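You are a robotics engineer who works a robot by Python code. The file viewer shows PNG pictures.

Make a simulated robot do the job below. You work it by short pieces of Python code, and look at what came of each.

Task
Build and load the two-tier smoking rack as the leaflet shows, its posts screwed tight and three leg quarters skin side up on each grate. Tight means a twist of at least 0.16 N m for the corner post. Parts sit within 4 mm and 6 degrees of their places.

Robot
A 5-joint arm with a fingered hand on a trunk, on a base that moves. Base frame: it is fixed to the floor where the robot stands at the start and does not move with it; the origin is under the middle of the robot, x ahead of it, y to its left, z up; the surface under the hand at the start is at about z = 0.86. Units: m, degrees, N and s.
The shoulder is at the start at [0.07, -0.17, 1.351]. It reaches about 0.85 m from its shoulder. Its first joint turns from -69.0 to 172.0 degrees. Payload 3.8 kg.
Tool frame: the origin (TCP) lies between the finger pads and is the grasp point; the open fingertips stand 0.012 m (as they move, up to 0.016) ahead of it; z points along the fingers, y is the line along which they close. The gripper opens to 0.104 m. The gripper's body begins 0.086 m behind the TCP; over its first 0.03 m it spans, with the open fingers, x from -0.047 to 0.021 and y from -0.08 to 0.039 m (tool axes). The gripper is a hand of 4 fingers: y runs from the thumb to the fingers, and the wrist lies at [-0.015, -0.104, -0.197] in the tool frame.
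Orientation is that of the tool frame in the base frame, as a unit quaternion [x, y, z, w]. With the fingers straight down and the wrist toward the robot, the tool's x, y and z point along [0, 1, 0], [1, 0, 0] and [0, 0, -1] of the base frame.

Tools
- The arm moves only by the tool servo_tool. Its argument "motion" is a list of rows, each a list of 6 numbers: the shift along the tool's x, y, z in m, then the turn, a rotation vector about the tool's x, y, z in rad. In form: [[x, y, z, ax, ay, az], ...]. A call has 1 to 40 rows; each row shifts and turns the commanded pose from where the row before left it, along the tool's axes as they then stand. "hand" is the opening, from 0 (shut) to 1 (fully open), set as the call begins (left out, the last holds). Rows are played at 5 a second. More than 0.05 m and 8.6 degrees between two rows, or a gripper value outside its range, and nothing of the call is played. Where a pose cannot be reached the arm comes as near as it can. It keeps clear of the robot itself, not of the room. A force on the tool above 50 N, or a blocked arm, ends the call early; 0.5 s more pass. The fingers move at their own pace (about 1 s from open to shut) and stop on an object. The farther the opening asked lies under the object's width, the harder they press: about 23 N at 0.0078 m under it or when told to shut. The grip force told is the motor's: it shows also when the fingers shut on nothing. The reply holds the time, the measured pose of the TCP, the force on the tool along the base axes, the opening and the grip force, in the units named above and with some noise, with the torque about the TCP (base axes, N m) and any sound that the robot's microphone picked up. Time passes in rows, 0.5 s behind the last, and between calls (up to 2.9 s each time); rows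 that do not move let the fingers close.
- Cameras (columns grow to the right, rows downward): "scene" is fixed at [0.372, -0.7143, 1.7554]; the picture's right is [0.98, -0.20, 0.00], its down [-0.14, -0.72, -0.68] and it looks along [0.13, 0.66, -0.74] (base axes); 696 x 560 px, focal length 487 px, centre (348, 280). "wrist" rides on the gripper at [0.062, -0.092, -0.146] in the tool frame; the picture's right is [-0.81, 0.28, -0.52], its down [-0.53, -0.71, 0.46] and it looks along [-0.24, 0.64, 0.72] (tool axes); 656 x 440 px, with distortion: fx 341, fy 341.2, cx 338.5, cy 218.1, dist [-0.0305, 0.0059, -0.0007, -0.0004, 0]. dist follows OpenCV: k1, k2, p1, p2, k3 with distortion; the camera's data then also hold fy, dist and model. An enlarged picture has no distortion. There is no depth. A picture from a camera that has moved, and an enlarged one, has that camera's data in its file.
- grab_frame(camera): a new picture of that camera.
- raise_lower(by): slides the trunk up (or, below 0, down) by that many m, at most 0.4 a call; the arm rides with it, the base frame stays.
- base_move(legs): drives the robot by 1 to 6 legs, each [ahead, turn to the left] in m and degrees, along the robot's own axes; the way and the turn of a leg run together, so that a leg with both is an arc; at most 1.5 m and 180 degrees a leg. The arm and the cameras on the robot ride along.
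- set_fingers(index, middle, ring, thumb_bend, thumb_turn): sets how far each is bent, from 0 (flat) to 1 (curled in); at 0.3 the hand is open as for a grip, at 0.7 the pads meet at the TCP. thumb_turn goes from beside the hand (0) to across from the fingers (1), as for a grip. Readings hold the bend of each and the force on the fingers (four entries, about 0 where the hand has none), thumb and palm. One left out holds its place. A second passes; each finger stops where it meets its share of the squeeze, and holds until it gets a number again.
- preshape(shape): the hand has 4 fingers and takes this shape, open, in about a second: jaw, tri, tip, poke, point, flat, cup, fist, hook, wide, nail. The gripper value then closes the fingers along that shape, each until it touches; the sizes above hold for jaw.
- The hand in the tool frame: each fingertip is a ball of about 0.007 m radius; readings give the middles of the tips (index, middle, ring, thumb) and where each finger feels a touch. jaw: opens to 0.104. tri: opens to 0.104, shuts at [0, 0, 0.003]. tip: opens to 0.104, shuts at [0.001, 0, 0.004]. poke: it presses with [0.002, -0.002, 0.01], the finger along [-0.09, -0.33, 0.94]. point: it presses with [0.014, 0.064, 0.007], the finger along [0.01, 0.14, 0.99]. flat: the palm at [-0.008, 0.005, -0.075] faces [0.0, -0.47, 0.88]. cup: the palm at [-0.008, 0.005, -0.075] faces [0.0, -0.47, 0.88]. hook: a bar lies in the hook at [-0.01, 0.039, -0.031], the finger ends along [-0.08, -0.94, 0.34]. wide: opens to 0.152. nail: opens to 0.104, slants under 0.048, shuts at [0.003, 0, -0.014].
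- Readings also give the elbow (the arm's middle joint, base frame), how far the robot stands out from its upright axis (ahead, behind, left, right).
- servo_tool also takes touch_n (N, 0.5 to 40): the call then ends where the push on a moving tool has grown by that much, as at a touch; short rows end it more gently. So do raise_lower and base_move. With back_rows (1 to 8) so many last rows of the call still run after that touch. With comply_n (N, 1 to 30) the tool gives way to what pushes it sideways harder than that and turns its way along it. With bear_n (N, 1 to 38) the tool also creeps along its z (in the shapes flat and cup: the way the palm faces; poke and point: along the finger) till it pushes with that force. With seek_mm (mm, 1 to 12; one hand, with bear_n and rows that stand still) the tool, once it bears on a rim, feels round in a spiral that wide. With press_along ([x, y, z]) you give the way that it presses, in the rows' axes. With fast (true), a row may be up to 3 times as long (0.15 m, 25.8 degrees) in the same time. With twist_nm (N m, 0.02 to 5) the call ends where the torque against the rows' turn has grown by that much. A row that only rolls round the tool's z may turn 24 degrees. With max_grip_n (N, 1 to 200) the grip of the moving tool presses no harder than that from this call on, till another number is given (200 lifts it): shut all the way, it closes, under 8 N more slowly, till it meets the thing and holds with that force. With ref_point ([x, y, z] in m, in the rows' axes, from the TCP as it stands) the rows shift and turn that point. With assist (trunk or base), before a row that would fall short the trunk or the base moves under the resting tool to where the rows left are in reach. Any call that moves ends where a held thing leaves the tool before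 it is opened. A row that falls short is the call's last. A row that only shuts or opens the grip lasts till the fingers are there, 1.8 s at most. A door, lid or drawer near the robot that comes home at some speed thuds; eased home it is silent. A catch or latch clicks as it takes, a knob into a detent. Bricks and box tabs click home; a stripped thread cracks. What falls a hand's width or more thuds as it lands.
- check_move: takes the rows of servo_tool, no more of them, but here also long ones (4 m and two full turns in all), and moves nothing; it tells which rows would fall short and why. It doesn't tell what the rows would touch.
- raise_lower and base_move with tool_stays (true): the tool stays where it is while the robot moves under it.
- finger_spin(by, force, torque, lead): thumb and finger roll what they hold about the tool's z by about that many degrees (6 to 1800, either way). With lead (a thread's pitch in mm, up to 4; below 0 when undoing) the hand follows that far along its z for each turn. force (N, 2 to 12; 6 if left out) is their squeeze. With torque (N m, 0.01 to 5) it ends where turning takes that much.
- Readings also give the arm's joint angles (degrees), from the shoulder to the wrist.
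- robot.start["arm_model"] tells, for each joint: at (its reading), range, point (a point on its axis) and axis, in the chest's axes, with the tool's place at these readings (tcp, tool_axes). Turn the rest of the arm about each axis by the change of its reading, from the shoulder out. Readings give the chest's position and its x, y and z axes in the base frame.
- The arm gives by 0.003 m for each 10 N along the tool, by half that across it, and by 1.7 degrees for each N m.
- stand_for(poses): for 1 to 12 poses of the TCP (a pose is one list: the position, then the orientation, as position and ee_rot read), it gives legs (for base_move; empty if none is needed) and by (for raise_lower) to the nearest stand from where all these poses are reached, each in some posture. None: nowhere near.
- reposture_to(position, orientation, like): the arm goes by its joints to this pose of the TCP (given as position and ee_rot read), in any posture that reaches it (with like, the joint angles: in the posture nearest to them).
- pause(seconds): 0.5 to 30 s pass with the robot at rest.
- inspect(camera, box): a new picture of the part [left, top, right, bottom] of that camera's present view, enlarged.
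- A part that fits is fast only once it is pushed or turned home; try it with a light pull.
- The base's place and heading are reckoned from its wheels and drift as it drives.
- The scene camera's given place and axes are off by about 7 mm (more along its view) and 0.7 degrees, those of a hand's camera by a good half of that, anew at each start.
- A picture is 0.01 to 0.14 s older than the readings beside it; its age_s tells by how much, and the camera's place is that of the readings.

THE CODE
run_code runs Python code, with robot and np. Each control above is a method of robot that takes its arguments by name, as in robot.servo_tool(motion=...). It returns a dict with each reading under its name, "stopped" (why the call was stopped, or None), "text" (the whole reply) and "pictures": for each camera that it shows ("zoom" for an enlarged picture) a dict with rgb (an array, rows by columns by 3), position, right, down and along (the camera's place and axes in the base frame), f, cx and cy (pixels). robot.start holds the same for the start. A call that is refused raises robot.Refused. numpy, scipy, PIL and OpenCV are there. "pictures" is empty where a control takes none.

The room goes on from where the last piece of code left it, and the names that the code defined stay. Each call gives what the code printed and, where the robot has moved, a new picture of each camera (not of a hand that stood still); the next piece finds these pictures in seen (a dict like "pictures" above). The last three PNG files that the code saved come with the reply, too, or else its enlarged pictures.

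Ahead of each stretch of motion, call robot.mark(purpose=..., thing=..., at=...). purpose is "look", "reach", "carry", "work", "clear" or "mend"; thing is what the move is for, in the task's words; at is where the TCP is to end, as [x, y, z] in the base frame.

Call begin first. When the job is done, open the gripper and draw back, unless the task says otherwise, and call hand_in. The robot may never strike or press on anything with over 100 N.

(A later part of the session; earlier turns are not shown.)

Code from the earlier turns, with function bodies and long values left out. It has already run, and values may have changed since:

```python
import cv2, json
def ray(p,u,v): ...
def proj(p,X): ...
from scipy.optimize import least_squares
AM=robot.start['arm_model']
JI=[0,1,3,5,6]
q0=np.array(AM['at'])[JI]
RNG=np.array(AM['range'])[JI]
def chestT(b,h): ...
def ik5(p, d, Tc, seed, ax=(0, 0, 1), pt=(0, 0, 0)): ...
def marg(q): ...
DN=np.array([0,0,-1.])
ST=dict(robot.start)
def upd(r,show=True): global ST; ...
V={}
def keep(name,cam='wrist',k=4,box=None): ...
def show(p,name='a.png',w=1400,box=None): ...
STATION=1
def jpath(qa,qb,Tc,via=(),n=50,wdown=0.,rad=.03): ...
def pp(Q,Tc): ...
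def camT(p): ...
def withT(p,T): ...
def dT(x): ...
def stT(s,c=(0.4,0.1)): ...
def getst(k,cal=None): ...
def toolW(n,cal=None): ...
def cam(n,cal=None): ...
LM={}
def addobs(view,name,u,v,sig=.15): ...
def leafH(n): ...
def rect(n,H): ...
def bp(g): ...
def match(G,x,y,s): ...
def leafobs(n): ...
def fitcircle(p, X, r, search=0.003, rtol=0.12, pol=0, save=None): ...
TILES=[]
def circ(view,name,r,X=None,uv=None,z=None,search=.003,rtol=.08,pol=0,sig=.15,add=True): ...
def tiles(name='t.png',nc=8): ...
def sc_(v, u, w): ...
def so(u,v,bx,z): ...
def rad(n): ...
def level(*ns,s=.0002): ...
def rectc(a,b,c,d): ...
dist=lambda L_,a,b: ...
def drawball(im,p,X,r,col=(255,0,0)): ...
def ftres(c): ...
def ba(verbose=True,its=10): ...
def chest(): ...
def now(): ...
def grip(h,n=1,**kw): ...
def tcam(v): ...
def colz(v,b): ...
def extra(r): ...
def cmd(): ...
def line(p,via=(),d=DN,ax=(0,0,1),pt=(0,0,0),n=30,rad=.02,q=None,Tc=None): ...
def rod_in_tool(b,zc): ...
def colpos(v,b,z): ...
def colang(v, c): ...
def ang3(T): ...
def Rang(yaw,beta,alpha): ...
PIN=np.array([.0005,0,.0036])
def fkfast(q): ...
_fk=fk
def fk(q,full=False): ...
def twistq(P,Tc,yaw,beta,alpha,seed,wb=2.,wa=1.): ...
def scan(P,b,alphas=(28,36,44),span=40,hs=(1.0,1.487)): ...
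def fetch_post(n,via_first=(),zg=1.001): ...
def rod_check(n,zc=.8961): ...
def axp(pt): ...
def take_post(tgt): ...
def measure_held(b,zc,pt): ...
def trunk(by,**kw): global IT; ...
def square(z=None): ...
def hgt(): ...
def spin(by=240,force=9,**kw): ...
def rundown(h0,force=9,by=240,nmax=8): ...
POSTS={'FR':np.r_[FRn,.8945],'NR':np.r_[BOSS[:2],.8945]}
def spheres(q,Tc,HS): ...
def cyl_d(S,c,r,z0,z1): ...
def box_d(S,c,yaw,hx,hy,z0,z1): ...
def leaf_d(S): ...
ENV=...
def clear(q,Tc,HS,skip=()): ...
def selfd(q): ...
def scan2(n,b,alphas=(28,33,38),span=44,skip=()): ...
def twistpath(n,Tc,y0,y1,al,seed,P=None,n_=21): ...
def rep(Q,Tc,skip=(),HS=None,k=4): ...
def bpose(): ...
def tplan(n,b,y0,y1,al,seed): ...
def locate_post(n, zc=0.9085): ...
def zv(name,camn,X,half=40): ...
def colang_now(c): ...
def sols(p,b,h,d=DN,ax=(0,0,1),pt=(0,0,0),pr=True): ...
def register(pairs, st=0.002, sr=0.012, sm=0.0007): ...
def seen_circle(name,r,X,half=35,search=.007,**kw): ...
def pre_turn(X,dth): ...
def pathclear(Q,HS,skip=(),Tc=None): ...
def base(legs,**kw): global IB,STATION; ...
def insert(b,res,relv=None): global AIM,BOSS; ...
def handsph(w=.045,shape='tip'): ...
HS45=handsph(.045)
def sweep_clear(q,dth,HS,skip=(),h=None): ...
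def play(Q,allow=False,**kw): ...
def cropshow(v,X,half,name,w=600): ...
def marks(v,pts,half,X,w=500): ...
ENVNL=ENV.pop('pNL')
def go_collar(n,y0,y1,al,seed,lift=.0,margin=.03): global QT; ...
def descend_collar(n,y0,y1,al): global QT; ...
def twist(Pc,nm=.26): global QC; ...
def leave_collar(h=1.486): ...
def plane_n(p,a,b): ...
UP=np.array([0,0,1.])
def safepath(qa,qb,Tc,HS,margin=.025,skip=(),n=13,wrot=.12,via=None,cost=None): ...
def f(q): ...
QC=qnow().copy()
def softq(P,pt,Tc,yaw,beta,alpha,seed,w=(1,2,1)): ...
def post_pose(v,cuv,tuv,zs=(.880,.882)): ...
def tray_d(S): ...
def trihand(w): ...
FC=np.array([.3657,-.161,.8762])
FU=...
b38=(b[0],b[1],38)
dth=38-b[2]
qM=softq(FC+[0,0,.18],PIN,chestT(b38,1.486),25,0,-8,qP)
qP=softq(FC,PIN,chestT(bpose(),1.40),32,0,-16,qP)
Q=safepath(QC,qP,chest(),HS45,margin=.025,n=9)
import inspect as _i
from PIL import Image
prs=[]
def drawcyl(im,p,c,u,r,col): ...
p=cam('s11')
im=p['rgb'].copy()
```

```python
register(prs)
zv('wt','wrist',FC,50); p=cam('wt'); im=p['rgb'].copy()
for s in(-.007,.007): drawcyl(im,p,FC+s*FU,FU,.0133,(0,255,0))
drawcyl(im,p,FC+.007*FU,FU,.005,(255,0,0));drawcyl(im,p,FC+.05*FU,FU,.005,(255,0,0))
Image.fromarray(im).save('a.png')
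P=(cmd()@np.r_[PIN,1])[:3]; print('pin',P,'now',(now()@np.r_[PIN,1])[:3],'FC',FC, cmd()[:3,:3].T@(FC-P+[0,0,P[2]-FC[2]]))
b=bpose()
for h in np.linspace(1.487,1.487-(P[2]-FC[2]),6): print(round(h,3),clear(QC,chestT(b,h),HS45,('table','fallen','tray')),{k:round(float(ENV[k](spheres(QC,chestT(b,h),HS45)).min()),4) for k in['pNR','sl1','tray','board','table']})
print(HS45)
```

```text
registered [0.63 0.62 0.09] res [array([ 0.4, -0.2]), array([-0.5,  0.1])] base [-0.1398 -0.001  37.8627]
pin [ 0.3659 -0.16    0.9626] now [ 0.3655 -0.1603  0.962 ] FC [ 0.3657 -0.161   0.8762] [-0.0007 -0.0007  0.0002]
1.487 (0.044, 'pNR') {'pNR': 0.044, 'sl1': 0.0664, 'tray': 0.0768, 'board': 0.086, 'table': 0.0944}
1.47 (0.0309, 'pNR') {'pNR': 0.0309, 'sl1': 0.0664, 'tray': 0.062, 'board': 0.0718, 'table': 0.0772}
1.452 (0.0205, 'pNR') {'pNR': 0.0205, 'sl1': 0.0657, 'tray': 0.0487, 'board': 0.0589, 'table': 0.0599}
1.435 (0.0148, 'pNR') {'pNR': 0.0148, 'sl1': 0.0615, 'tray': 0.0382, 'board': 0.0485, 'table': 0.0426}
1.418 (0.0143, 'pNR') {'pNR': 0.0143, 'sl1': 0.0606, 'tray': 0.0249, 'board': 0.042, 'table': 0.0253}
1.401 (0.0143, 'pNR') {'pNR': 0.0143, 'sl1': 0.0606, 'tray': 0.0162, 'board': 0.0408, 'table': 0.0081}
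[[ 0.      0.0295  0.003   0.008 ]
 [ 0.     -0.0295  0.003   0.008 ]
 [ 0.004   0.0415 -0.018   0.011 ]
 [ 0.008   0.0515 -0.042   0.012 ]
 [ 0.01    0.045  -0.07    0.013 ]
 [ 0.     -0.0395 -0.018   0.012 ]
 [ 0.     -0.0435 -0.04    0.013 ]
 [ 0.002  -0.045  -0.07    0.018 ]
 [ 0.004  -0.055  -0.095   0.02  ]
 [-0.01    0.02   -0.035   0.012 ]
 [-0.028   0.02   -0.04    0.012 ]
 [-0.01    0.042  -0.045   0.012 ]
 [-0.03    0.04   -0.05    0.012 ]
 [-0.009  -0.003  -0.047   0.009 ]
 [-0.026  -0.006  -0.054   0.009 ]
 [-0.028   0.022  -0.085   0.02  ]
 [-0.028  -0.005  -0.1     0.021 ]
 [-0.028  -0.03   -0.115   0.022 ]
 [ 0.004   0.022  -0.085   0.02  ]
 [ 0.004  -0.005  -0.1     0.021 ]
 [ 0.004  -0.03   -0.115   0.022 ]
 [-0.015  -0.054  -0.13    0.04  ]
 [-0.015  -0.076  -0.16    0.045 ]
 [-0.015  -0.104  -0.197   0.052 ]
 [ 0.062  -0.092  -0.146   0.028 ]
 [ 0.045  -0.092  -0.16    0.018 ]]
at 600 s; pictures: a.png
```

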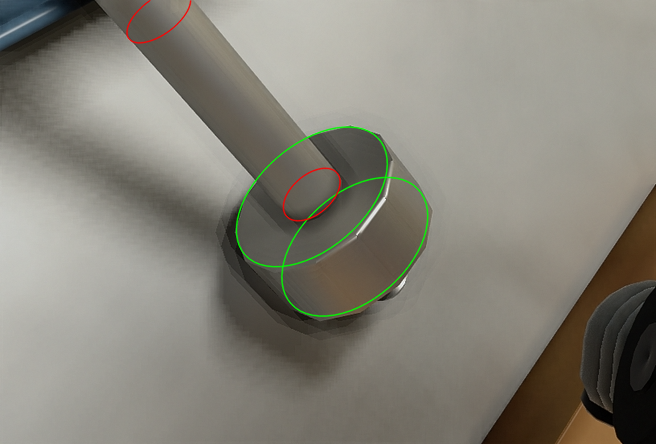

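```python
robot.mark(purpose='mend',thing='corner post',at=[.365,-.161,.880])
trunk(.8765-(now()@np.r_[PIN,1])[2])
print((now()@np.r_[PIN,1])[:3])
zv('wt','wrist',FC,70); p=cam('wt'); im=p['rgb'].copy()
for s in(-.007,.007): drawcyl(im,p,FC+s*FU,FU,.0133,(0,255,0))
Image.fromarray(im).save('a.png')
zv('s11','scene',FC,30); p=cam('s11'); im=p['rgb'].copy()
for s in(-.007,.007): drawcyl(im,p,FC+s*FU,FU,.0133,(0,255,0))
Image.fromarray(im).save('b.png')
```

```text
t 601.7 stop None p [0.3627, -0.168, 0.8824] yaw 31.4 zax [ 0.15  -0.241 -0.959] F [0.0, 0.9, -0.2] Tq [0.0, -0.03, -0.03] w 0.0439 g 0.1 q [-38.9, 51.2, 0.0, 108.8, 0.0, -40.4, 43.5] chest [-0.1401, -0.0001, 1.4011]
   trunk []
[ 0.3658 -0.1612  0.8768]
at 602 s; pictures: scene, wrist, a.png, b.png
```

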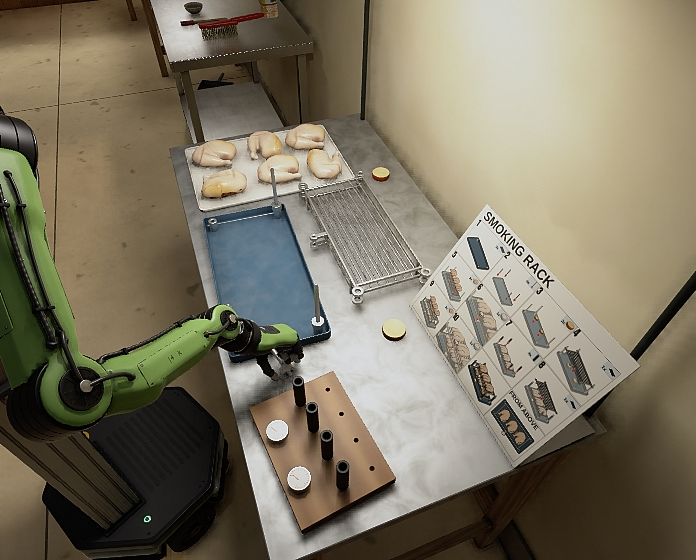

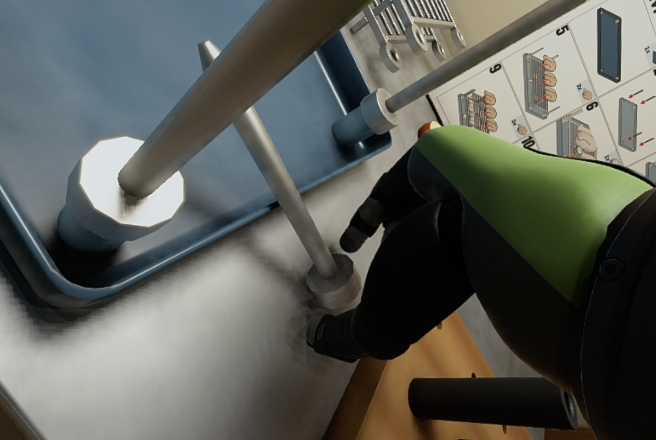

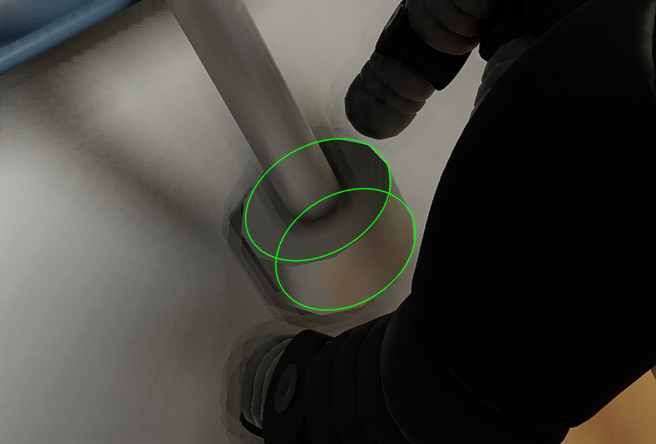

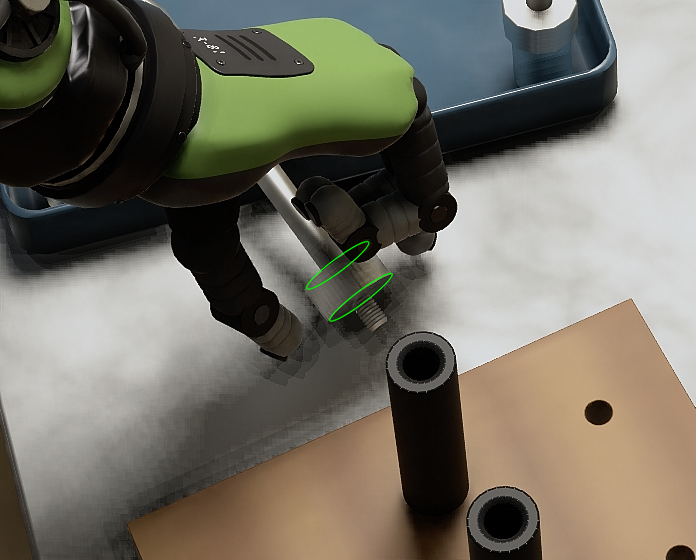

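```python
grip(0,4,max_grip_n=200)
zv('wt','wrist',FC,70); p=cam('wt'); im=p['rgb'].copy()
for s in(-.007,.007): drawcyl(im,p,FC+s*FU,FU,.0133,(0,255,0))
Image.fromarray(im).save('a.png')
zv('s11','scene',FC,30); p=cam('s11'); im=p['rgb'].copy()
for s in(-.007,.007): drawcyl(im,p,FC+s*FU,FU,.0133,(0,255,0))
Image.fromarray(im).save('b.png')
```

```text
t 604.0 stop None p [0.3637, -0.1684, 0.8801] yaw 31.4 zax [ 0.15  -0.241 -0.959] F [-0.5, -0.8, 0.0] Tq [0.0, 0.0, 0.02] w 0.0195 g 22.8 q [-38.8, 51.1, 0.0, 108.7, 0.0, -40.3, 43.3] chest [-0.1399, -0.0004, 1.4011]
    [21.5, 0.0, 0.0, 0.0, 21.9, 0.0] [[-0.0005, 0.0162, 0.0041], [-0.0096, -0.0027, -0.0573], [-0.0254, -0.0059, -0.0638], [-0.0011, -0.0195, 0.003]] ['mean force: [0.22, -0.09, 0.3]', 'touch: [[-0.0001, 0.0129, 0.0046], -, -, [-0.0012, -0.0151, 0.0031]]']
at 604 s; pictures: scene, wrist, a.png, b.png
```

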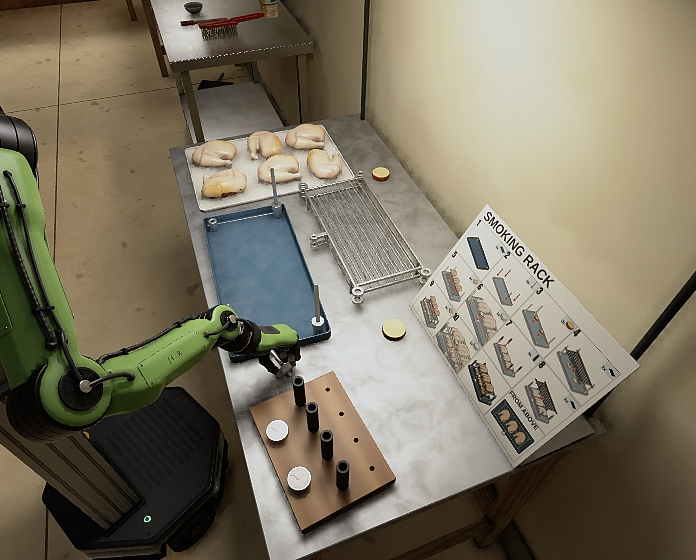

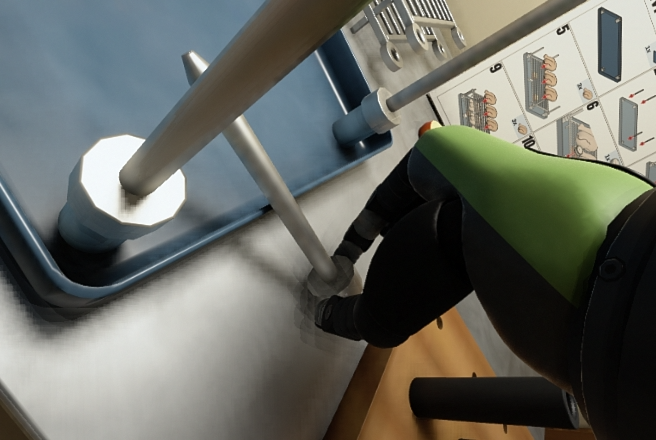

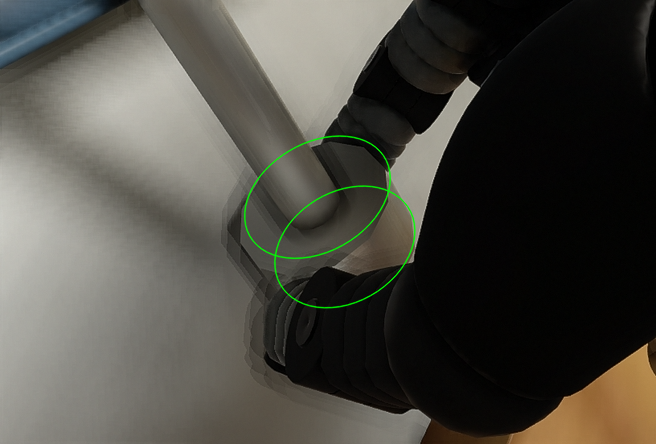

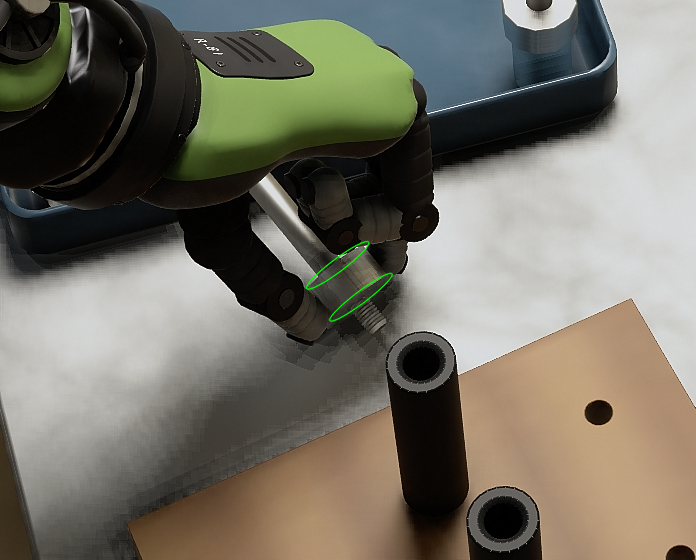

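```python
def postdraw(v,c,u,fn,Tool=False):
    p=cam(v); im=p['rgb'].copy()
    for s in(-.007,.007): drawcyl(im,p,c+s*u,u,.0133,(0,255,0))
    for s in(.007,.05,.11): drawcyl(im,p,c+s*u,u,.005,(255,0,0))
    Image.fromarray(im).save(fn)
keep('wg0','wrist',2); u0=now()[:3,:3].T@FU
robot.mark(purpose='mend',thing='corner post',at=[.365,-.161,.90])
trunk(.022); print(ST['finger forces'],ST['fingertips'])
keep('wg1','wrist',2); Image.fromarray(np.hstack([V['wg0']['rgb'][:700,200:800],V['wg1']['rgb'][:700,200:800]])).save('a.png')
zv('s11','scene',FC+[0,0.02,.03],50); Image.fromarray(V['s11']['rgb']).save('b.png')
```

```text
t 605.0 stop None p [0.3622, -0.1678, 0.9017] yaw 31.4 zax [ 0.15  -0.241 -0.959] F [0.1, 0.4, -0.9] Tq [-0.06, -0.01, -0.01] w 0.0195 g 23.2 q [-38.7, 50.9, 0.0, 108.7, 0.0, -40.4, 43.2] chest [-0.1398, -0.0014, 1.423]
   trunk ['touch: [[0.0, 0.0132, 0.0036], -, -, [0.0017, -0.0157, 0.0044]]']
[21.7, 0.1, 0.0, 0.1, 21.3, 0.1] [[-0.0005, 0.0162, 0.0041], [-0.0092, -0.0033, -0.0592], [-0.0243, -0.0048, -0.0661], [0.0023, -0.0201, 0.0028]]
at 605 s; pictures: scene, wrist, a.png, b.png
```

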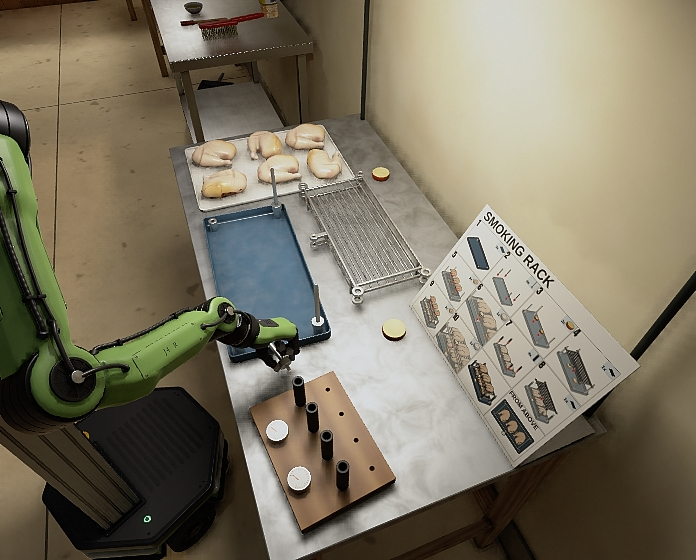

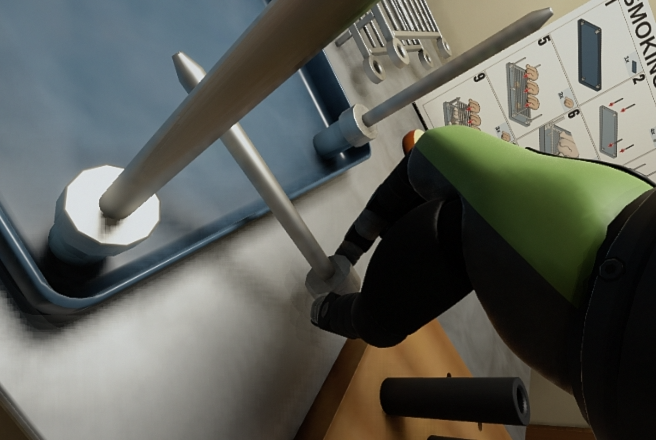

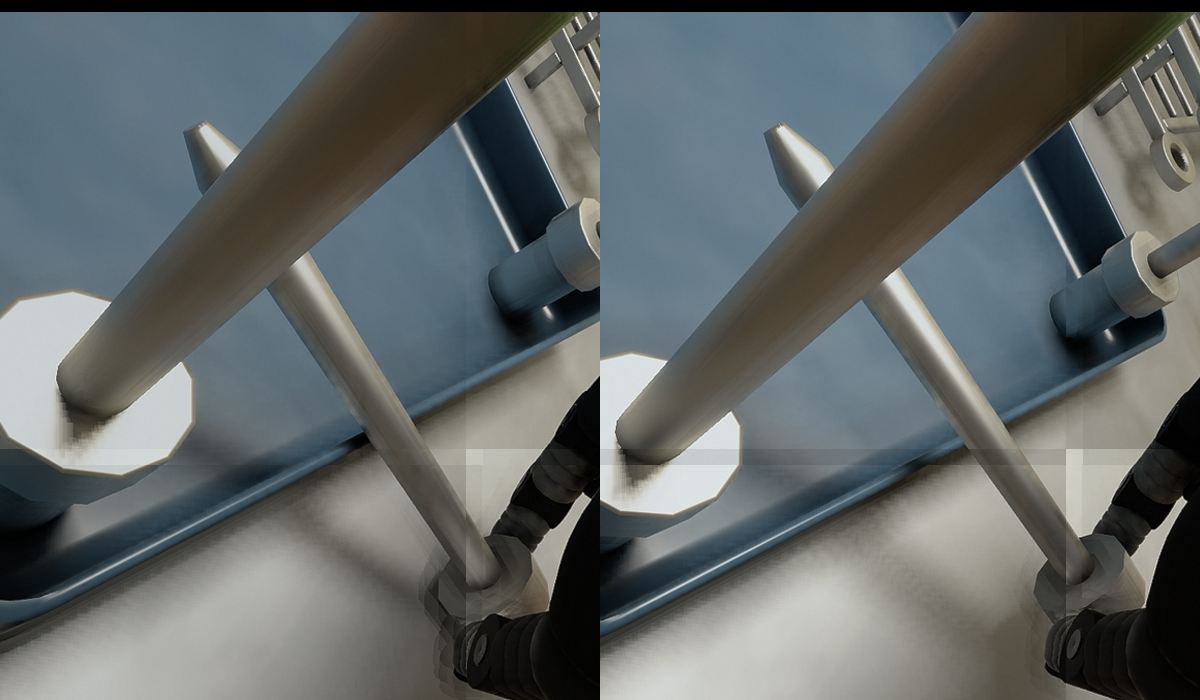

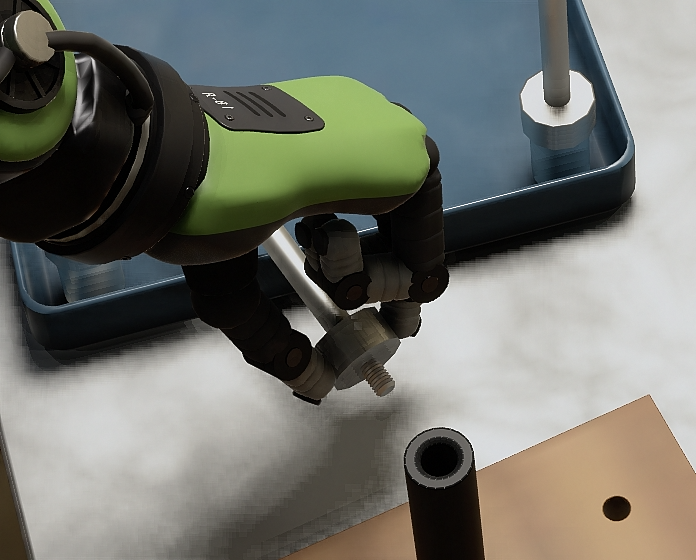

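```python
r=upd(robot.pause(seconds=1)); print(extra(r),ST['fingertips'])
zv('wt','wrist',FC+[0,0,.022],60); Image.fromarray(V['wt']['rgb']).save('a.png')
def tip_from(v,uv,C,L=.1285):
    p=cam(v); d=ray(p,*uv); o=np.array(p['position']); d=np.array(d)/np.linalg.norm(d); b_=d@(o-C); disc=b_**2-((o-C)@(o-C)-L*L)
    return [o+d*(-b_+s*np.sqrt(max(disc,0))) for s in(-1,1)]
C0=FC.copy(); C1=(now()@np.r_[.0005,-.002,.0036,1])[:3]
for v,uv,C in[('wg0',(394,124),C0),('wg1',(373,127),C1)]:
    for X in tip_from(v,uv,C): u=(X-C)/.1285; print(v,X,u,np.degrees(np.arcsin(u[2])),np.degrees(np.arctan2(u[1],u[0])))
keep('wg2','wrist',2); Image.fromarray(np.hstack([V['wg1']['rgb'][:700,200:800],V['wg2']['rgb'][:700,200:800]])).save('b.png')
```

```text
t 606.0 stop None p [0.3628, -0.1677, 0.9013] yaw 31.4 zax [ 0.152 -0.242 -0.958] F [1.0, 0.1, -0.7] Tq [-0.03, 0.0, -0.02] w 0.0199 g 22.7 q [-38.8, 51.1, 0.0, 108.8, 0.0, -40.4, 43.3] chest [-0.1402, -0.0011, 1.423]
['mean force: [-0.17, 0.16, -1.54]', 'touch: [[0.0009, 0.0129, 0.0042], -, -, [0.0018, -0.0157, 0.0045]]'] [[-0.0005, 0.0162, 0.0041], [-0.0092, -0.0033, -0.0592], [-0.0243, -0.0048, -0.0661], [0.0011, -0.0192, 0.0027]]
wg0 [ 0.2933 -0.0658  0.9232] [-0.5635  0.7406  0.3659] 21.46536977624962 127.26452141853014
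wg0 [ 0.3189 -0.0423  0.8917] [-0.3641  0.9235  0.1205] 6.922526010850543 111.51929159662626
wg1 [ 0.2937 -0.0619  0.938 ] [-0.5478  0.7785  0.3063] 17.83894137511228 125.13440428212728
wg1 [ 0.3083 -0.048   0.919 ] [-0.4343  0.8867  0.1583] 9.10777258095419 116.09546255509419
at 606 s; pictures: scene, wrist, a.png, b.png
```

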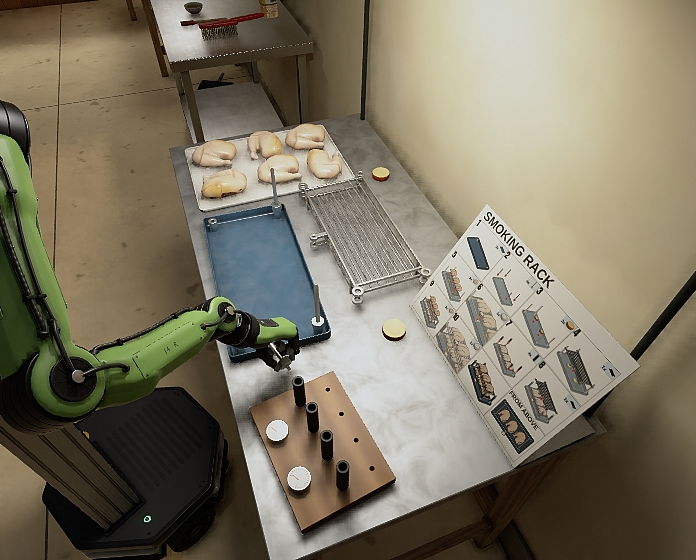

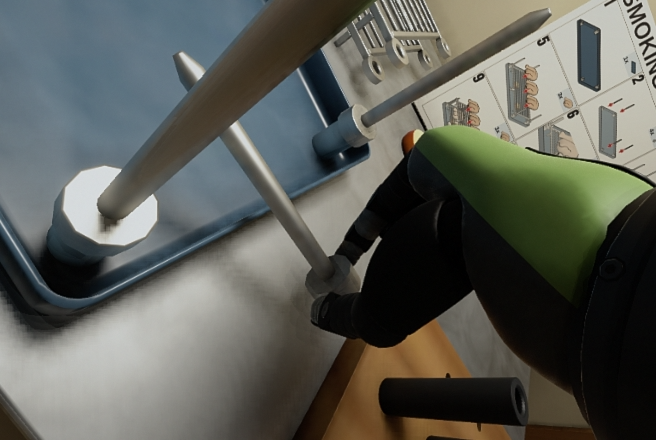

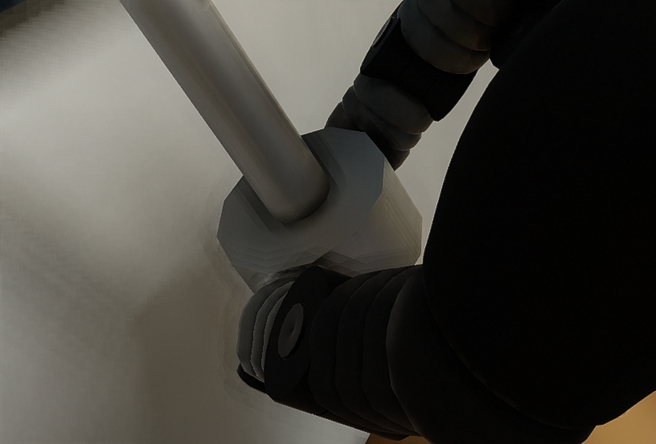

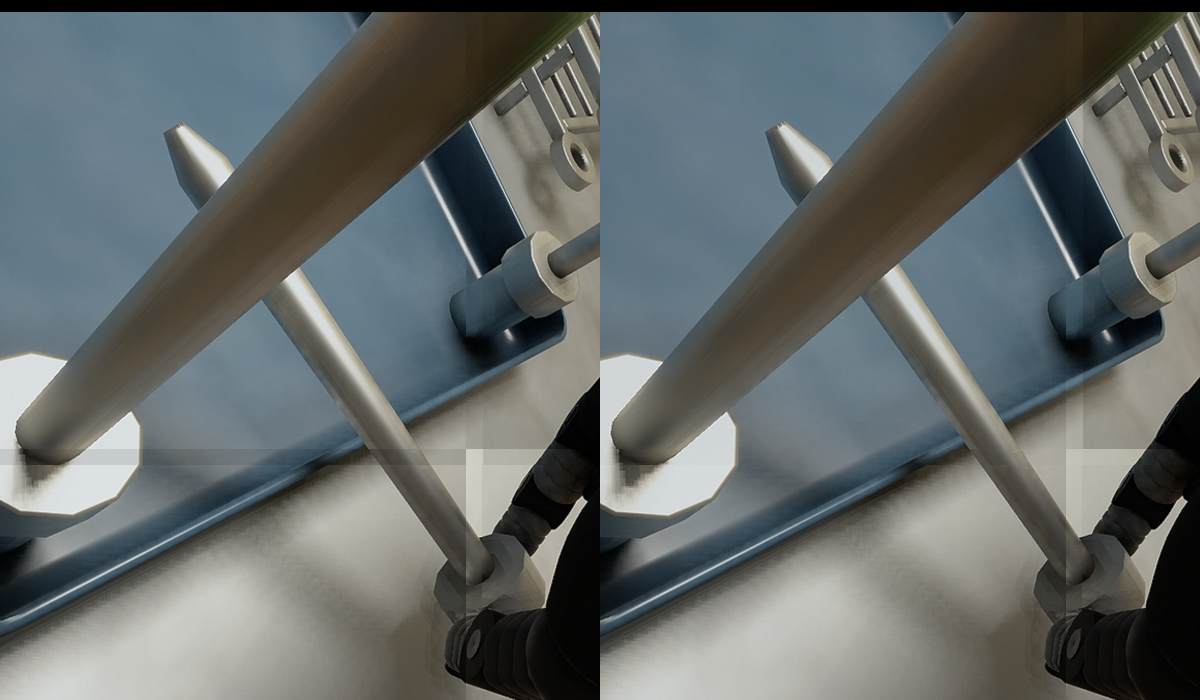

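```python
def planeN(v,uv1,uv2):
    p=cam(v); n=np.cross(ray(p,*uv1),ray(p,*uv2)); return n/np.linalg.norm(n),np.array(p['position'])
zv('s11','scene',C1+FU*.01,22); Image.fromarray(V['s11']['rgb']).save('b.png')
```

```text
at 606 s; pictures: b.png
```

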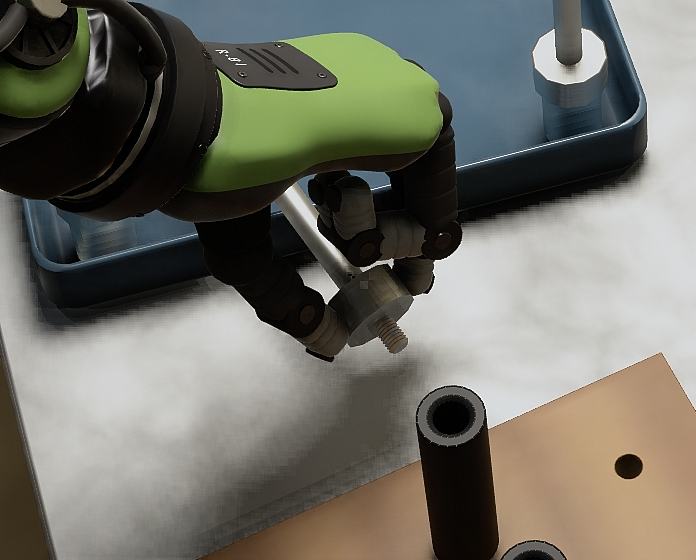

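```python
n1,o1=planeN('s11',(288,199),(399,346)); n2,o2=planeN('wt',(167,0),(297,200)); n3,o3=planeN('wg2',(373,126),(677,565))
for na in(n2,n3):
    u=np.cross(n1,na); u/=np.linalg.norm(u); u*=np.sign(u[1]); print(u,np.degrees(np.arcsin(u[2])),np.degrees(np.arctan2(u[1],u[0])),'tool',now()[:3,:3].T@u)
print(np.degrees(np.arccos(abs(n1@n2))))
# full model fit: collar centre c, axis u
def uvec(h,s): return np.array([np.cos(s)*np.cos(h),np.cos(s)*np.sin(h),np.sin(s)])
def f(x):
    c=x[:3]; u=uvec(x[3],x[4]); r=[]
    r+=list(proj(cam('wg2'),c+u*x[5])[0]-[373,126]); r+=list(proj(cam('wt'),c+u*.007)[0]-[297,200])
    r+=list(proj(cam('s11'),c-u*x[6])[0]-[399,347]); r+=list(proj(cam('s11'),c-u*.007)[0]-[381,320])
    r+=[n1@(c+u*.05-o1)*3e3,n2@(c+u*.05-o2)*6e3,(x[5]-.1285)*500,(x[6]-.018)*300]
    return np.array(r)
s=least_squares(f,np.r_[C1,2.1,.2,.1285,.018]); print(s.x,np.degrees(s.x[3:5]),s.fun.round(1))
c=s.x[:3]; u=uvec(*s.x[3:5]); print('tool',(np.linalg.inv(now())@np.r_[c,1])[:3],now()[:3,:3].T@u)
postdraw('wt',c,u,'a.png'); postdraw('s11',c,u,'b.png')
```

```text
[-0.4719  0.8381  0.2736] 15.88104877370555 119.3847917091986 tool [ 0.8415  0.051  -0.5378]
[-0.4663  0.8549  0.2274] 13.141107842288061 118.60918970752688 tool [ 0.8655  0.0646 -0.4967]
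30.271417679032623
[ 0.3637 -0.1616  0.8972  2.0764  0.2451  0.1274  0.0186] [118.9712  14.0414] [ 1.  -0.8  1.4 -0.5  1.1 -0.8 -0.8  0.  -0.4  3.4 -0.5  0.2]
tool [ 0.0014 -0.0022  0.0048] [ 0.858   0.0583 -0.5104]
at 606 s; pictures: a.png, b.png
```

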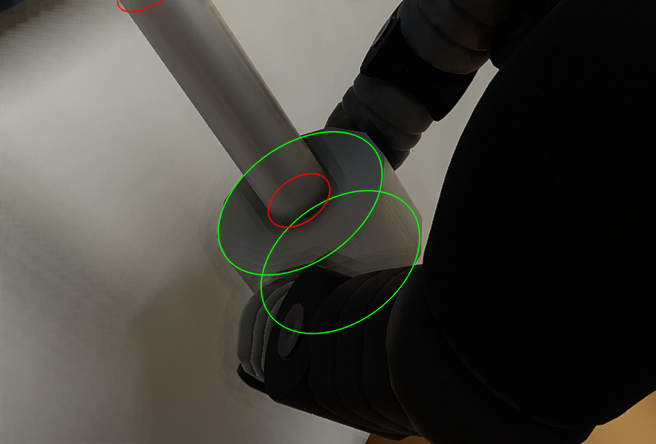

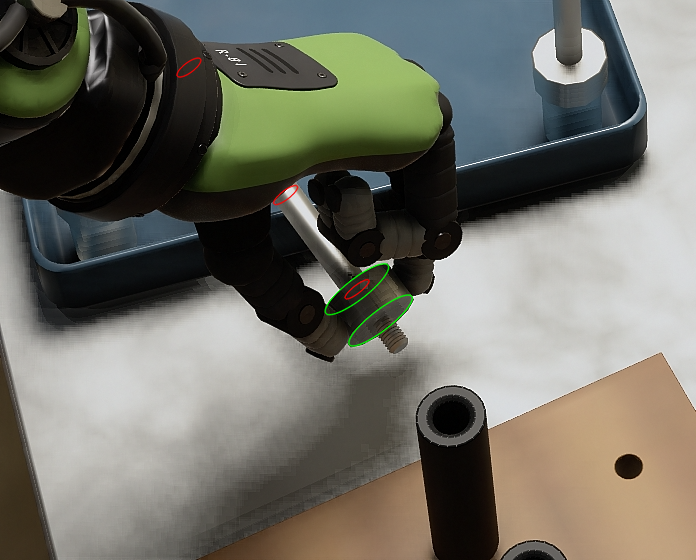

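```python
PT=np.array([.0014,-.0022,.0044]); AX=np.array([.858,.058,-.5104]); AX/=np.linalg.norm(AX)
ENV.pop('fallen',None)
NL=np.array([.2232,.3201,.8945]); print(LM.get('b4'),POSTS, [k for k in ENV])
HSg=handsph(.026,'tip')
b0=bpose(); rng=np.random.default_rng(0)
def allik5(p,d,Tc,ax,pt,n=25):
    out=[]
    for i in range(n):
        q,e=ik5(p,d,Tc,RNG[:,0]+rng.random(5)*(RNG[:,1]-RNG[:,0]),ax,pt)
        if e<1e-5:
            q=(q+180)%360-180
            if marg(q)>0 and not any(np.abs(q-o).max()<1 for o in out): out.append(q)
    return out
for th in(60,70,80,85):
    b=(b0[0],b0[1],th)
    for h in(1.487,1.45,1.40,1.35,1.3):
        Tc=chestT(b,h)
        for q in allik5(NL+[0,0,.012],UP,Tc,AX,PT,12): print(th,h,'ins',q.round(0),round(marg(q)),np.round(ang3(Tc@fk(q)),0),clear(q,Tc,HSg))
        for q in allik5(np.r_[NL[:2],1.016],DN,Tc,(0,0,1),(0,0,0),8): print(th,h,'      spin',q.round(0),round(marg(q)),np.round(ang3(Tc@fk(q)),0),clear(q,Tc,HSg))
print(RNG)
```

```text
None {'FR': array([ 0.4478, -0.076 ,  0.8945]), 'NR': array([ 0.2733, -0.0968,  0.8945]), 'FL': array([0.398 , 0.3406, 0.8945]), 'NL': array([0.2233, 0.3201, 0.8946])} ['table', 'leaf', 'tray', 'grates', 'meat', 'pFR', 'pNR', 'pFL', 'sl1', 'sl2', 'sl3', 'sl4', 'cNR', 'cFR', 'cFL', 'board']
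Traceback (most recent call last):
  File "code10", line 10, in ik5
    s=least_squares(f,seed,method='lm',x_scale=50.)
  File "code10", line 9, in f
    T=Tc@fk(q); return np.r_[T[:3,:3]@pt+T[:3,3]-p,0.3*(T[:3,:3]@ax-d)]
         ~~^^^
  File "code43", line 16, in fk
    def fk(q,full=False): return _fk(q,True) if full else fkfast(q)
                                                          ~~~~~~^^^
  File "code43", line 12, in fkfast
    T[:3,3]+=T[:3,:3]@(PT[i]-R@PT[i]); T[:3,:3]=T[:3,:3]@R
                             ~^~~~~~
ValueError: matmul: Input operand 1 does not have enough dimensions (has 0, gufunc core with signature (n?,k),(k,m?)->(n?,m?) requires 1)
at 606 s; pictures: none, as the robot has not moved
```

```python
import linecache
GP=PT.copy(); GA=AX.copy()
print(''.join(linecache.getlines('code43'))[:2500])
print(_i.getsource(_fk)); print(robot.start['arm_model'])
```

```text
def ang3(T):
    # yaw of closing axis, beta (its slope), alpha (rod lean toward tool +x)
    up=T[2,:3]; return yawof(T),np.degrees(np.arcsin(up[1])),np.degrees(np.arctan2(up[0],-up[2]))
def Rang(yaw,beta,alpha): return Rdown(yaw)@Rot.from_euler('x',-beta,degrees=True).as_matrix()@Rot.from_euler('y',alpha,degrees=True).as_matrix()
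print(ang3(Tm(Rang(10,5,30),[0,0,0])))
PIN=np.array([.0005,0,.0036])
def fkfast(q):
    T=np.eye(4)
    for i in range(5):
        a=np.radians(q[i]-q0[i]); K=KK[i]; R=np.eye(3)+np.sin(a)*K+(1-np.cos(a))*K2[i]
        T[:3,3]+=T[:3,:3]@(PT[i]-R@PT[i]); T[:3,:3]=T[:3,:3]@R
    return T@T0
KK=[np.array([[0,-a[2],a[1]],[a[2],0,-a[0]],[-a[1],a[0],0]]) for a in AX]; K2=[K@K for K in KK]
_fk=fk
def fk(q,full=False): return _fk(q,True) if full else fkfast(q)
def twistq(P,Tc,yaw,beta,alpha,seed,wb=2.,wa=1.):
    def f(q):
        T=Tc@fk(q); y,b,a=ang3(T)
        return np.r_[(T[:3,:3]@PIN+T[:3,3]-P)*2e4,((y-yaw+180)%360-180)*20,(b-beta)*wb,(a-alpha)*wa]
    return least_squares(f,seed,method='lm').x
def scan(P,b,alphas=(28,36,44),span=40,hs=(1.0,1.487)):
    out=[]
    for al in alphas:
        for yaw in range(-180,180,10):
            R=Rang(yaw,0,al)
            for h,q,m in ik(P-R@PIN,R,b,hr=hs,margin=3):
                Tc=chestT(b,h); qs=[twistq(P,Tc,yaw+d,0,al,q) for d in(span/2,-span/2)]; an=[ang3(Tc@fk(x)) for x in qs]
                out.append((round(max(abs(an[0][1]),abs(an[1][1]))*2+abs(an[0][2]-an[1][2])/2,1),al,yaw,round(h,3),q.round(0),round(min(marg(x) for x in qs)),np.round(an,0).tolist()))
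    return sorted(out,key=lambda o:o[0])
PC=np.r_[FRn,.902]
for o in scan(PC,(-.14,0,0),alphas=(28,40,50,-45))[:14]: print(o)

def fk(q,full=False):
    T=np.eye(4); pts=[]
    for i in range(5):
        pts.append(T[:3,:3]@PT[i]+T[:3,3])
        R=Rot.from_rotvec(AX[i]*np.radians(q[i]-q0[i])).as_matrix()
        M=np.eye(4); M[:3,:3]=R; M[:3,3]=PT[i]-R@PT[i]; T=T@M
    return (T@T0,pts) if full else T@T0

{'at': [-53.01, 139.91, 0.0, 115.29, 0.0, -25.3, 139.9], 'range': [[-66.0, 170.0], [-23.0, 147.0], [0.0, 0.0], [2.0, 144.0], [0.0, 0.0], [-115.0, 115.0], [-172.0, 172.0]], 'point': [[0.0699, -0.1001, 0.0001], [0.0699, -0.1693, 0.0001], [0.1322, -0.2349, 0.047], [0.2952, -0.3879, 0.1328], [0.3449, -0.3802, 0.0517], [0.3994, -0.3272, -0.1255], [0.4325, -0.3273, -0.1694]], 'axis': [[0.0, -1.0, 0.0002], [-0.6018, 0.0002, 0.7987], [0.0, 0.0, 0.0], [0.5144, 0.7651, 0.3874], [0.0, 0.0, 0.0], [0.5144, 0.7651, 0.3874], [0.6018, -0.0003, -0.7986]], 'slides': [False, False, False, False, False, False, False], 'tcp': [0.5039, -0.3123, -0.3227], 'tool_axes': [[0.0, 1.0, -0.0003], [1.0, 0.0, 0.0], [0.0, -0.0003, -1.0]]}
at 606 s; pictures: none, as the robot has not moved
```

```python
import re
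PT=np.array(AM['point'])[JI]; AX=np.array(AM['axis'])[JI]; AX/=np.linalg.norm(AX,axis=1)[:,None]
print(now()[:3,3],cmd()[:3,3],q0, GP,GA)
for th in(60,70,80,85):
    b=(b0[0],b0[1],th)
    for h in(1.487,1.45,1.40,1.35,1.3):
        Tc=chestT(b,h)
        for q in allik5(NL+[0,0,.012],UP,Tc,GA,GP,12): print(th,h,'ins',q.round(0),round(marg(q)),np.round(ang3(Tc@fk(q)),0),clear(q,Tc,HSg))
        for q in allik5(np.r_[NL[:2],1.016],DN,Tc,(0,0,1),(0,0,0),8): print(th,h,'      spin',q.round(0),round(marg(q)),np.round(ang3(Tc@fk(q)),0),clear(q,Tc,HSg))
print(RNG)
```

```text
[ 0.3655 -0.1604  0.9023] [ 0.365  -0.1595  0.9022] [-53.01 139.91 115.29 -25.3  139.9 ] [ 0.0014 -0.0022  0.0044] [ 0.858   0.058  -0.5104]
60 1.487 ins [-14.   3.  75.   7.  71.] 26 [12.  3. 59.] (0.008, 'tray')
60 1.487       spin [ -4.   0. 113. -73.   0.] 23 [60. -0.  0.] (0.1156, 'meat')
60 1.45 ins [-17.   4.  86.  -1.  72.] 27 [12.  3. 59.] (0.008, 'tray')
60 1.45       spin [ -2.   0. 119. -80.   0.] 23 [60.  0. -0.] (0.1156, 'meat')
60 1.4 ins [-20.   5.  99. -11.  73.] 28 [12.  3. 59.] (0.008, 'tray')
60 1.4       spin [  2.   0. 126. -91.   0.] 18 [60.  0.  0.] (0.1156, 'meat')
60 1.35 ins [-22.   6. 111. -21.  74.] 29 [12.  3. 59.] (0.008, 'tray')
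60 1.35       spin [   8.    0.  131. -102.    0.] 13 [60. -0. -0.] (0.1156, 'meat')
60 1.3 ins [-22.   7. 121. -30.  75.] 23 [12.  3. 59.] (0.008, 'tray')
60 1.3       spin [  16.    0.  135. -113.    0.] 2 [60.  0. -0.] (0.0858, 'table')
70 1.487 ins [-18.  13.  76.  11.  81.] 36 [21.  3. 59.] (0.008, 'tray')
70 1.45 ins [-22.  16.  87.   3.  83.] 39 [22.  3. 59.] (0.008, 'tray')
70 1.45       spin [ -8.  13. 124. -81.  22.] 20 [54. -0. -0.] (0.1153, 'pFL')
70 1.4       spin [ -4.  14. 131. -93.  24.] 13 [51. -0. -0.] (0.1088, 'pNR')
70 1.35 ins [-29.  26. 110. -13.  92.] 34 [26.  3. 59.] (0.008, 'tray')
70 1.35       spin [   3.   15.  137. -105.   25.] 7 [49.  0. -0.] (0.105, 'tray')
70 1.3 ins [-31.  34. 119. -19.  99.] 25 [28.  3. 59.] (0.0081, 'tray')
70 1.3       spin [-44. 138. 136. -32. 126.] 8 [86. -0.  0.] (0.113, 'meat')
80 1.487 ins [-23.  23.  72.  19.  91.] 43 [33.  3. 59.] (0.0082, 'tray')
80 1.487       spin [-18.  26. 122. -73.  44.] 22 [51. -0. -0.] (0.1148, 'pFL')
80 1.45 ins [-28.  28.  83.  14.  94.] 38 [35.  3. 59.] (0.0082, 'tray')
80 1.45       spin [-16.  28. 128. -83.  48.] 16 [47.  0.  0.] (0.0957, 'pNR')
80 1.4 ins [-33.  35.  94.   9.  99.] 33 [40.  3. 59.] (0.0084, 'tray')
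80 1.35 ins [-37.  47. 101.   9. 107.] 29 [48.  3. 59.] (0.0089, 'tray')
85 1.487 ins [-26.  27.  69.  25.  94.] 40 [39.  3. 59.] (0.0084, 'tray')
85 1.487       spin [-24.  34. 123. -73.  57.] 21 [49. -0.  0.] (0.1145, 'pFL')
85 1.45 ins [-30.  33.  79.  21.  98.] 36 [43.  3. 59.] (0.0086, 'tray')
85 1.45       spin [-21.  35. 129. -85.  63.] 15 [42. -0. -0.] (0.1057, 'pNR')
85 1.4 ins [-36.  42.  88.  19. 103.] 30 [50.  3. 59.] (0.009, 'tray')
85 1.4       spin [ -15.   35.  136. -102.   68.] 8 [32. -0. -0.] (0.0741, 'pNR')
85 1.35 ins [-40.  54.  93.  23. 110.] 26 [60.  3. 59.] (0.0101, 'tray')
85 1.3 ins [-43.  68.  94.  33. 115.] 23 [74.  3. 59.] (0.0092, 'tray')
[[ -66.  170.]
 [ -23.  147.]
 [   2.  144.]
 [-115.  115.]
 [-172.  172.]]
at 606 s; pictures: none, as the robot has not moved
```

```python
def heldsph(GP,GA): return np.vstack([[np.r_[GP,.0155]],[np.r_[GP-GA*.014,.005]],[np.r_[GP+GA*s,.006] for s in np.linspace(.02,.125,7)]])
HSh=np.vstack([HSg,heldsph(GP,GA)])
SC=np.array([.372,-.7143,1.7554])
def occl(X,q,Tc,HS):
    S=spheres(q,Tc,HS); d=SC-X; L=np.linalg.norm(d); d/=L; t=np.clip((S[:,:3]-X)@d,0.0,L); g=np.linalg.norm(S[:,:3]-X-t[:,None]*d,axis=1)-S[:,3]; return round(g[2:].min(),3),int(g[2:].argmin()+2),len(S)
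for th in(70,76,80,83,86):
    b=(b0[0],b0[1],th); Tc=chestT(b,1.487)
    qi=ik5(NL+[0,0,.012],UP,Tc,np.array([-23,23,72,19,91.]),GA,GP)[0]; qs=ik5(np.r_[NL[:2],1.016],DN,Tc,np.array([-18,26,122,-73,44.]))[0]
    print(th,qi.round(0),occl(NL,qi,Tc,HSg),qs.round(0),occl(NL+[0,0,.01],qs,Tc,HSg),'elbow',(Tc@np.r_[fk(qs,True)[1][2],1])[:3])
```

```text
70 [-18.  13.  76.  11.  81.] (np.float64(-0.009), 20, 34) [-10.  13. 118. -73.  21.] (np.float64(0.077), 5, 34) elbow [ 0.1027 -0.0436  1.1554]
76 [-21.  19.  74.  15.  87.] (np.float64(-0.01), 20, 34) [-15.  21. 120. -73.  34.] (np.float64(0.061), 30, 34) elbow [ 0.1445 -0.0528  1.1721]
80 [-23.  23.  72.  19.  91.] (np.float64(-0.005), 20, 34) [-18.  26. 122. -73.  44.] (np.float64(0.038), 30, 34) elbow [ 0.1747 -0.0545  1.1888]
83 [-25.  26.  71.  22.  93.] (np.float64(-0.003), 7, 34) [-22.  31. 123. -73.  52.] (np.float64(0.016), 31, 34) elbow [ 0.1981 -0.0526  1.2045]
86 [-26.  28.  68.  26.  95.] (np.float64(-0.008), 27, 34) [-25.  35. 123. -73.  60.] (np.float64(-0.005), 31, 34) elbow [ 0.2217 -0.0475  1.2229]
at 606 s; pictures: none, as the robot has not moved
```

```python
ENV['pNL']=ENVNL
for th in(76,80):
    for n in('NL','FL'):
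        print(th,n)
        for o in scan2(n,(b0[0],b0[1],th),skip=('tray','c'+n,'p'+n))[:4]: print('   ',o)
ENV.pop('pNL')
```

```text
76 NL
    (np.float64(27.4), 28, 60, np.float64(1.25), array([-45.,  95., 130., -28., 125.]), 9, (0.0317, 'pNR'), [[82.0, 2.0, 15.0], [38.0, 2.0, 38.0]])
    (np.float64(29.0), 28, 124, np.float64(1.161), array([-42., 122., 103.,  42., 104.]), 15, (0.0122, 'pFL'), [[146.0, -2.0, 18.0], [102.0, 0.0, 44.0]])
    (np.float64(31.0), 28, 116, np.float64(1.187), array([-44., 118., 106.,  34., 106.]), 18, (0.028, 'pFL'), [[138.0, -1.0, 17.0], [94.0, -0.0, 45.0]])
    (np.float64(32.2), 28, 68, np.float64(1.254), array([-45.,  97., 125., -19., 121.]), 12, (0.0313, 'table'), [[90.0, -4.0, 16.0], [46.0, 1.0, 37.0]])
76 FL
    (np.float64(24.8), 38, 28, np.float64(1.27), array([-39.,  83., 107., -24., 141.]), 18, (0.0121, 'grates'), [[50.0, -2.0, 24.0], [6.0, 1.0, 42.0]])
    (np.float64(27.3), 33, 36, np.float64(1.269), array([-42.,  91., 105., -18., 141.]), 17, (0.0107, 'grates'), [[58.0, -2.0, 20.0], [14.0, 2.0, 41.0]])
    (np.float64(29.5), 38, 36, np.float64(1.271), array([-39.,  84., 102., -13., 137.]), 16, (0.0073, 'grates'), [[58.0, -3.0, 19.0], [14.0, 1.0, 42.0]])
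    (np.float64(29.9), 28, 44, np.float64(1.269), array([-45.,  96., 102., -12., 138.]), 16, (0.0122, 'grates'), [[66.0, -2.0, 15.0], [22.0, 2.0, 39.0]])
80 NL
    (np.float64(14.8), 33, 52, np.float64(1.297), array([-44.,  73., 125., -29., 115.]), 11, (0.0149, 'pNR'), [[74.0, 6.0, 31.0], [30.0, -0.0, 32.0]])
    (np.float64(15.7), 28, 60, np.float64(1.29), array([-46.,  83., 125., -27., 116.]), 12, (0.0313, 'table'), [[82.0, 4.0, 24.0], [38.0, 1.0, 32.0]])
    (np.float64(16.4), 28, 52, np.float64(1.283), array([-45.,  81., 130., -37., 119.]), 8, (0.0056, 'pNR'), [[74.0, 1.0, 16.0], [30.0, 1.0, 31.0]])
    (np.float64(25.3), 28, 124, np.float64(1.218), array([-49., 116., 101.,  39.,  98.]), 14, (0.0122, 'pFL'), [[146.0, -1.0, 20.0], [102.0, 0.0, 42.0]])
80 FL
    (np.float64(11.5), 38, 4, np.float64(1.3), array([-31.,  65., 113., -54., 139.]), 22, (0.0116, 'pNR'), [[26.0, -0.0, 31.0], [-18.0, -2.0, 34.0]])
    (np.float64(13.3), 33, 28, np.float64(1.308), array([-41.,  79., 104., -26., 137.]), 27, (0.0106, 'grates'), [[50.0, 5.0, 32.0], [6.0, 1.0, 37.0]])
    (np.float64(16.8), 38, -12, np.float64(1.278), array([-21.,  56., 118., -76., 136.]), 13, (0.0065, 'pNL'), [[10.0, 0.0, 35.0], [-34.0, -5.0, 31.0]])
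    (np.float64(19.2), 38, 20, np.float64(1.332), array([-33.,  65., 102., -30., 129.]), 33, (0.0066, 'grates'), [[42.0, 6.0, 41.0], [-2.0, -1.0, 35.0]])
at 606 s; pictures: none, as the robot has not moved
```

```python
Tc80=chestT((b0[0],b0[1],80),1.4868); Tc1=chestT(b0,1.4868)
qH=ik5(NL+[0,0,.042],UP,Tc80,np.array([-23,23,72,19,91.]),GA,GP)[0]; print(qH,(Tc1@fk(qH))[:3,3])
Q=safepath(QC,qH,Tc1,HSh,margin=.03,n=15)
for q in Q[::4]:
    T=Tc1@fk(q); u=T[:3,:3]@GA; print(q.round(0),T[:3,3].round(3),np.round(ang3(T),0),'rod slope',round(np.degrees(np.arcsin(u[2]))),clear(q,Tc1,HSh))
print(sweep_clear(qH,42.1,HSh,h=1.4868))
for d in np.linspace(0,42,8): print(d,clear(qH,chestT((b0[0],b0[1],b0[2]+d),1.4868),HSh))
```

```text
[-26.8552  26.6293  80.9161  14.6053  93.1428] [ 0.3462 -0.0115  0.9377]
   path clearance (-0.0189, 'pNR') margin 27
[-39.  51. 109. -41.  43.] [ 0.365 -0.16   0.966] [ 32.   0. -17.] rod slope 14 (0.0377, 'pNR')
[-39.  50. 107. -36.  49.] [ 0.366 -0.149  0.963] [ 30.   3. -11.] rod slope 20 (0.0423, 'pNR')
[-38.  50. 106. -31.  54.] [ 0.367 -0.139  0.96 ] [27.  5. -6.] rod slope 25 (0.0414, 'pNR')
[-38.  49. 104. -26.  59.] [ 0.367 -0.129  0.957] [24.  7.  0.] rod slope 31 (0.0409, 'pNR')
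[-38.  48. 101. -20.  63.] [ 0.366 -0.121  0.954] [21.  9.  7.] rod slope 38 (0.0395, 'pNR')
[-38.  47.  98. -14.  68.] [ 0.366 -0.112  0.951] [18. 10. 13.] rod slope 44 (0.0374, 'pNR')
[-37.  45.  96.  -9.  72.] [ 0.365 -0.102  0.95 ] [15. 11. 20.] rod slope 50 (0.0345, 'pNR')
[-35.  43.  93.  -4.  76.] [ 0.366 -0.091  0.949] [11. 11. 26.] rod slope 56 (0.0298, 'pNR')
[-34.  41.  91.  -1.  80.] [ 0.366 -0.078  0.948] [ 7. 11. 33.] rod slope 63 (0.023, 'pNR')
[-32.  38.  89.   3.  83.] [ 0.365 -0.064  0.947] [ 3. 10. 39.] rod slope 69 (0.0142, 'pNR')
[-30.  35.  87.   6.  86.] [ 0.362 -0.048  0.944] [-0.  8. 45.] rod slope 75 (0.0038, 'pNR')
[-29.  31.  84.  10.  89.] [ 0.357 -0.032  0.941] [-4.  6. 51.] rod slope 82 (-0.0074, 'pNR')
[-27.  28.  82.  14.  92.] [ 0.348 -0.016  0.938] [-7.  4. 58.] rod slope 88 (-0.0151, 'pNR')
(-0.0403, 'pNR')
0.0 (-0.0189, 'pNR')
6.0 (-0.0364, 'pNR')
12.0 (-0.0278, 'pNR')
18.0 (-0.01, 'pNR')
24.0 (0.0134, 'pNR')
30.0 (0.0407, 'pNR')
36.0 (0.0463, 'tray')
42.0 (0.0331, 'tray')
at 606 s; pictures: none, as the robot has not moved
```

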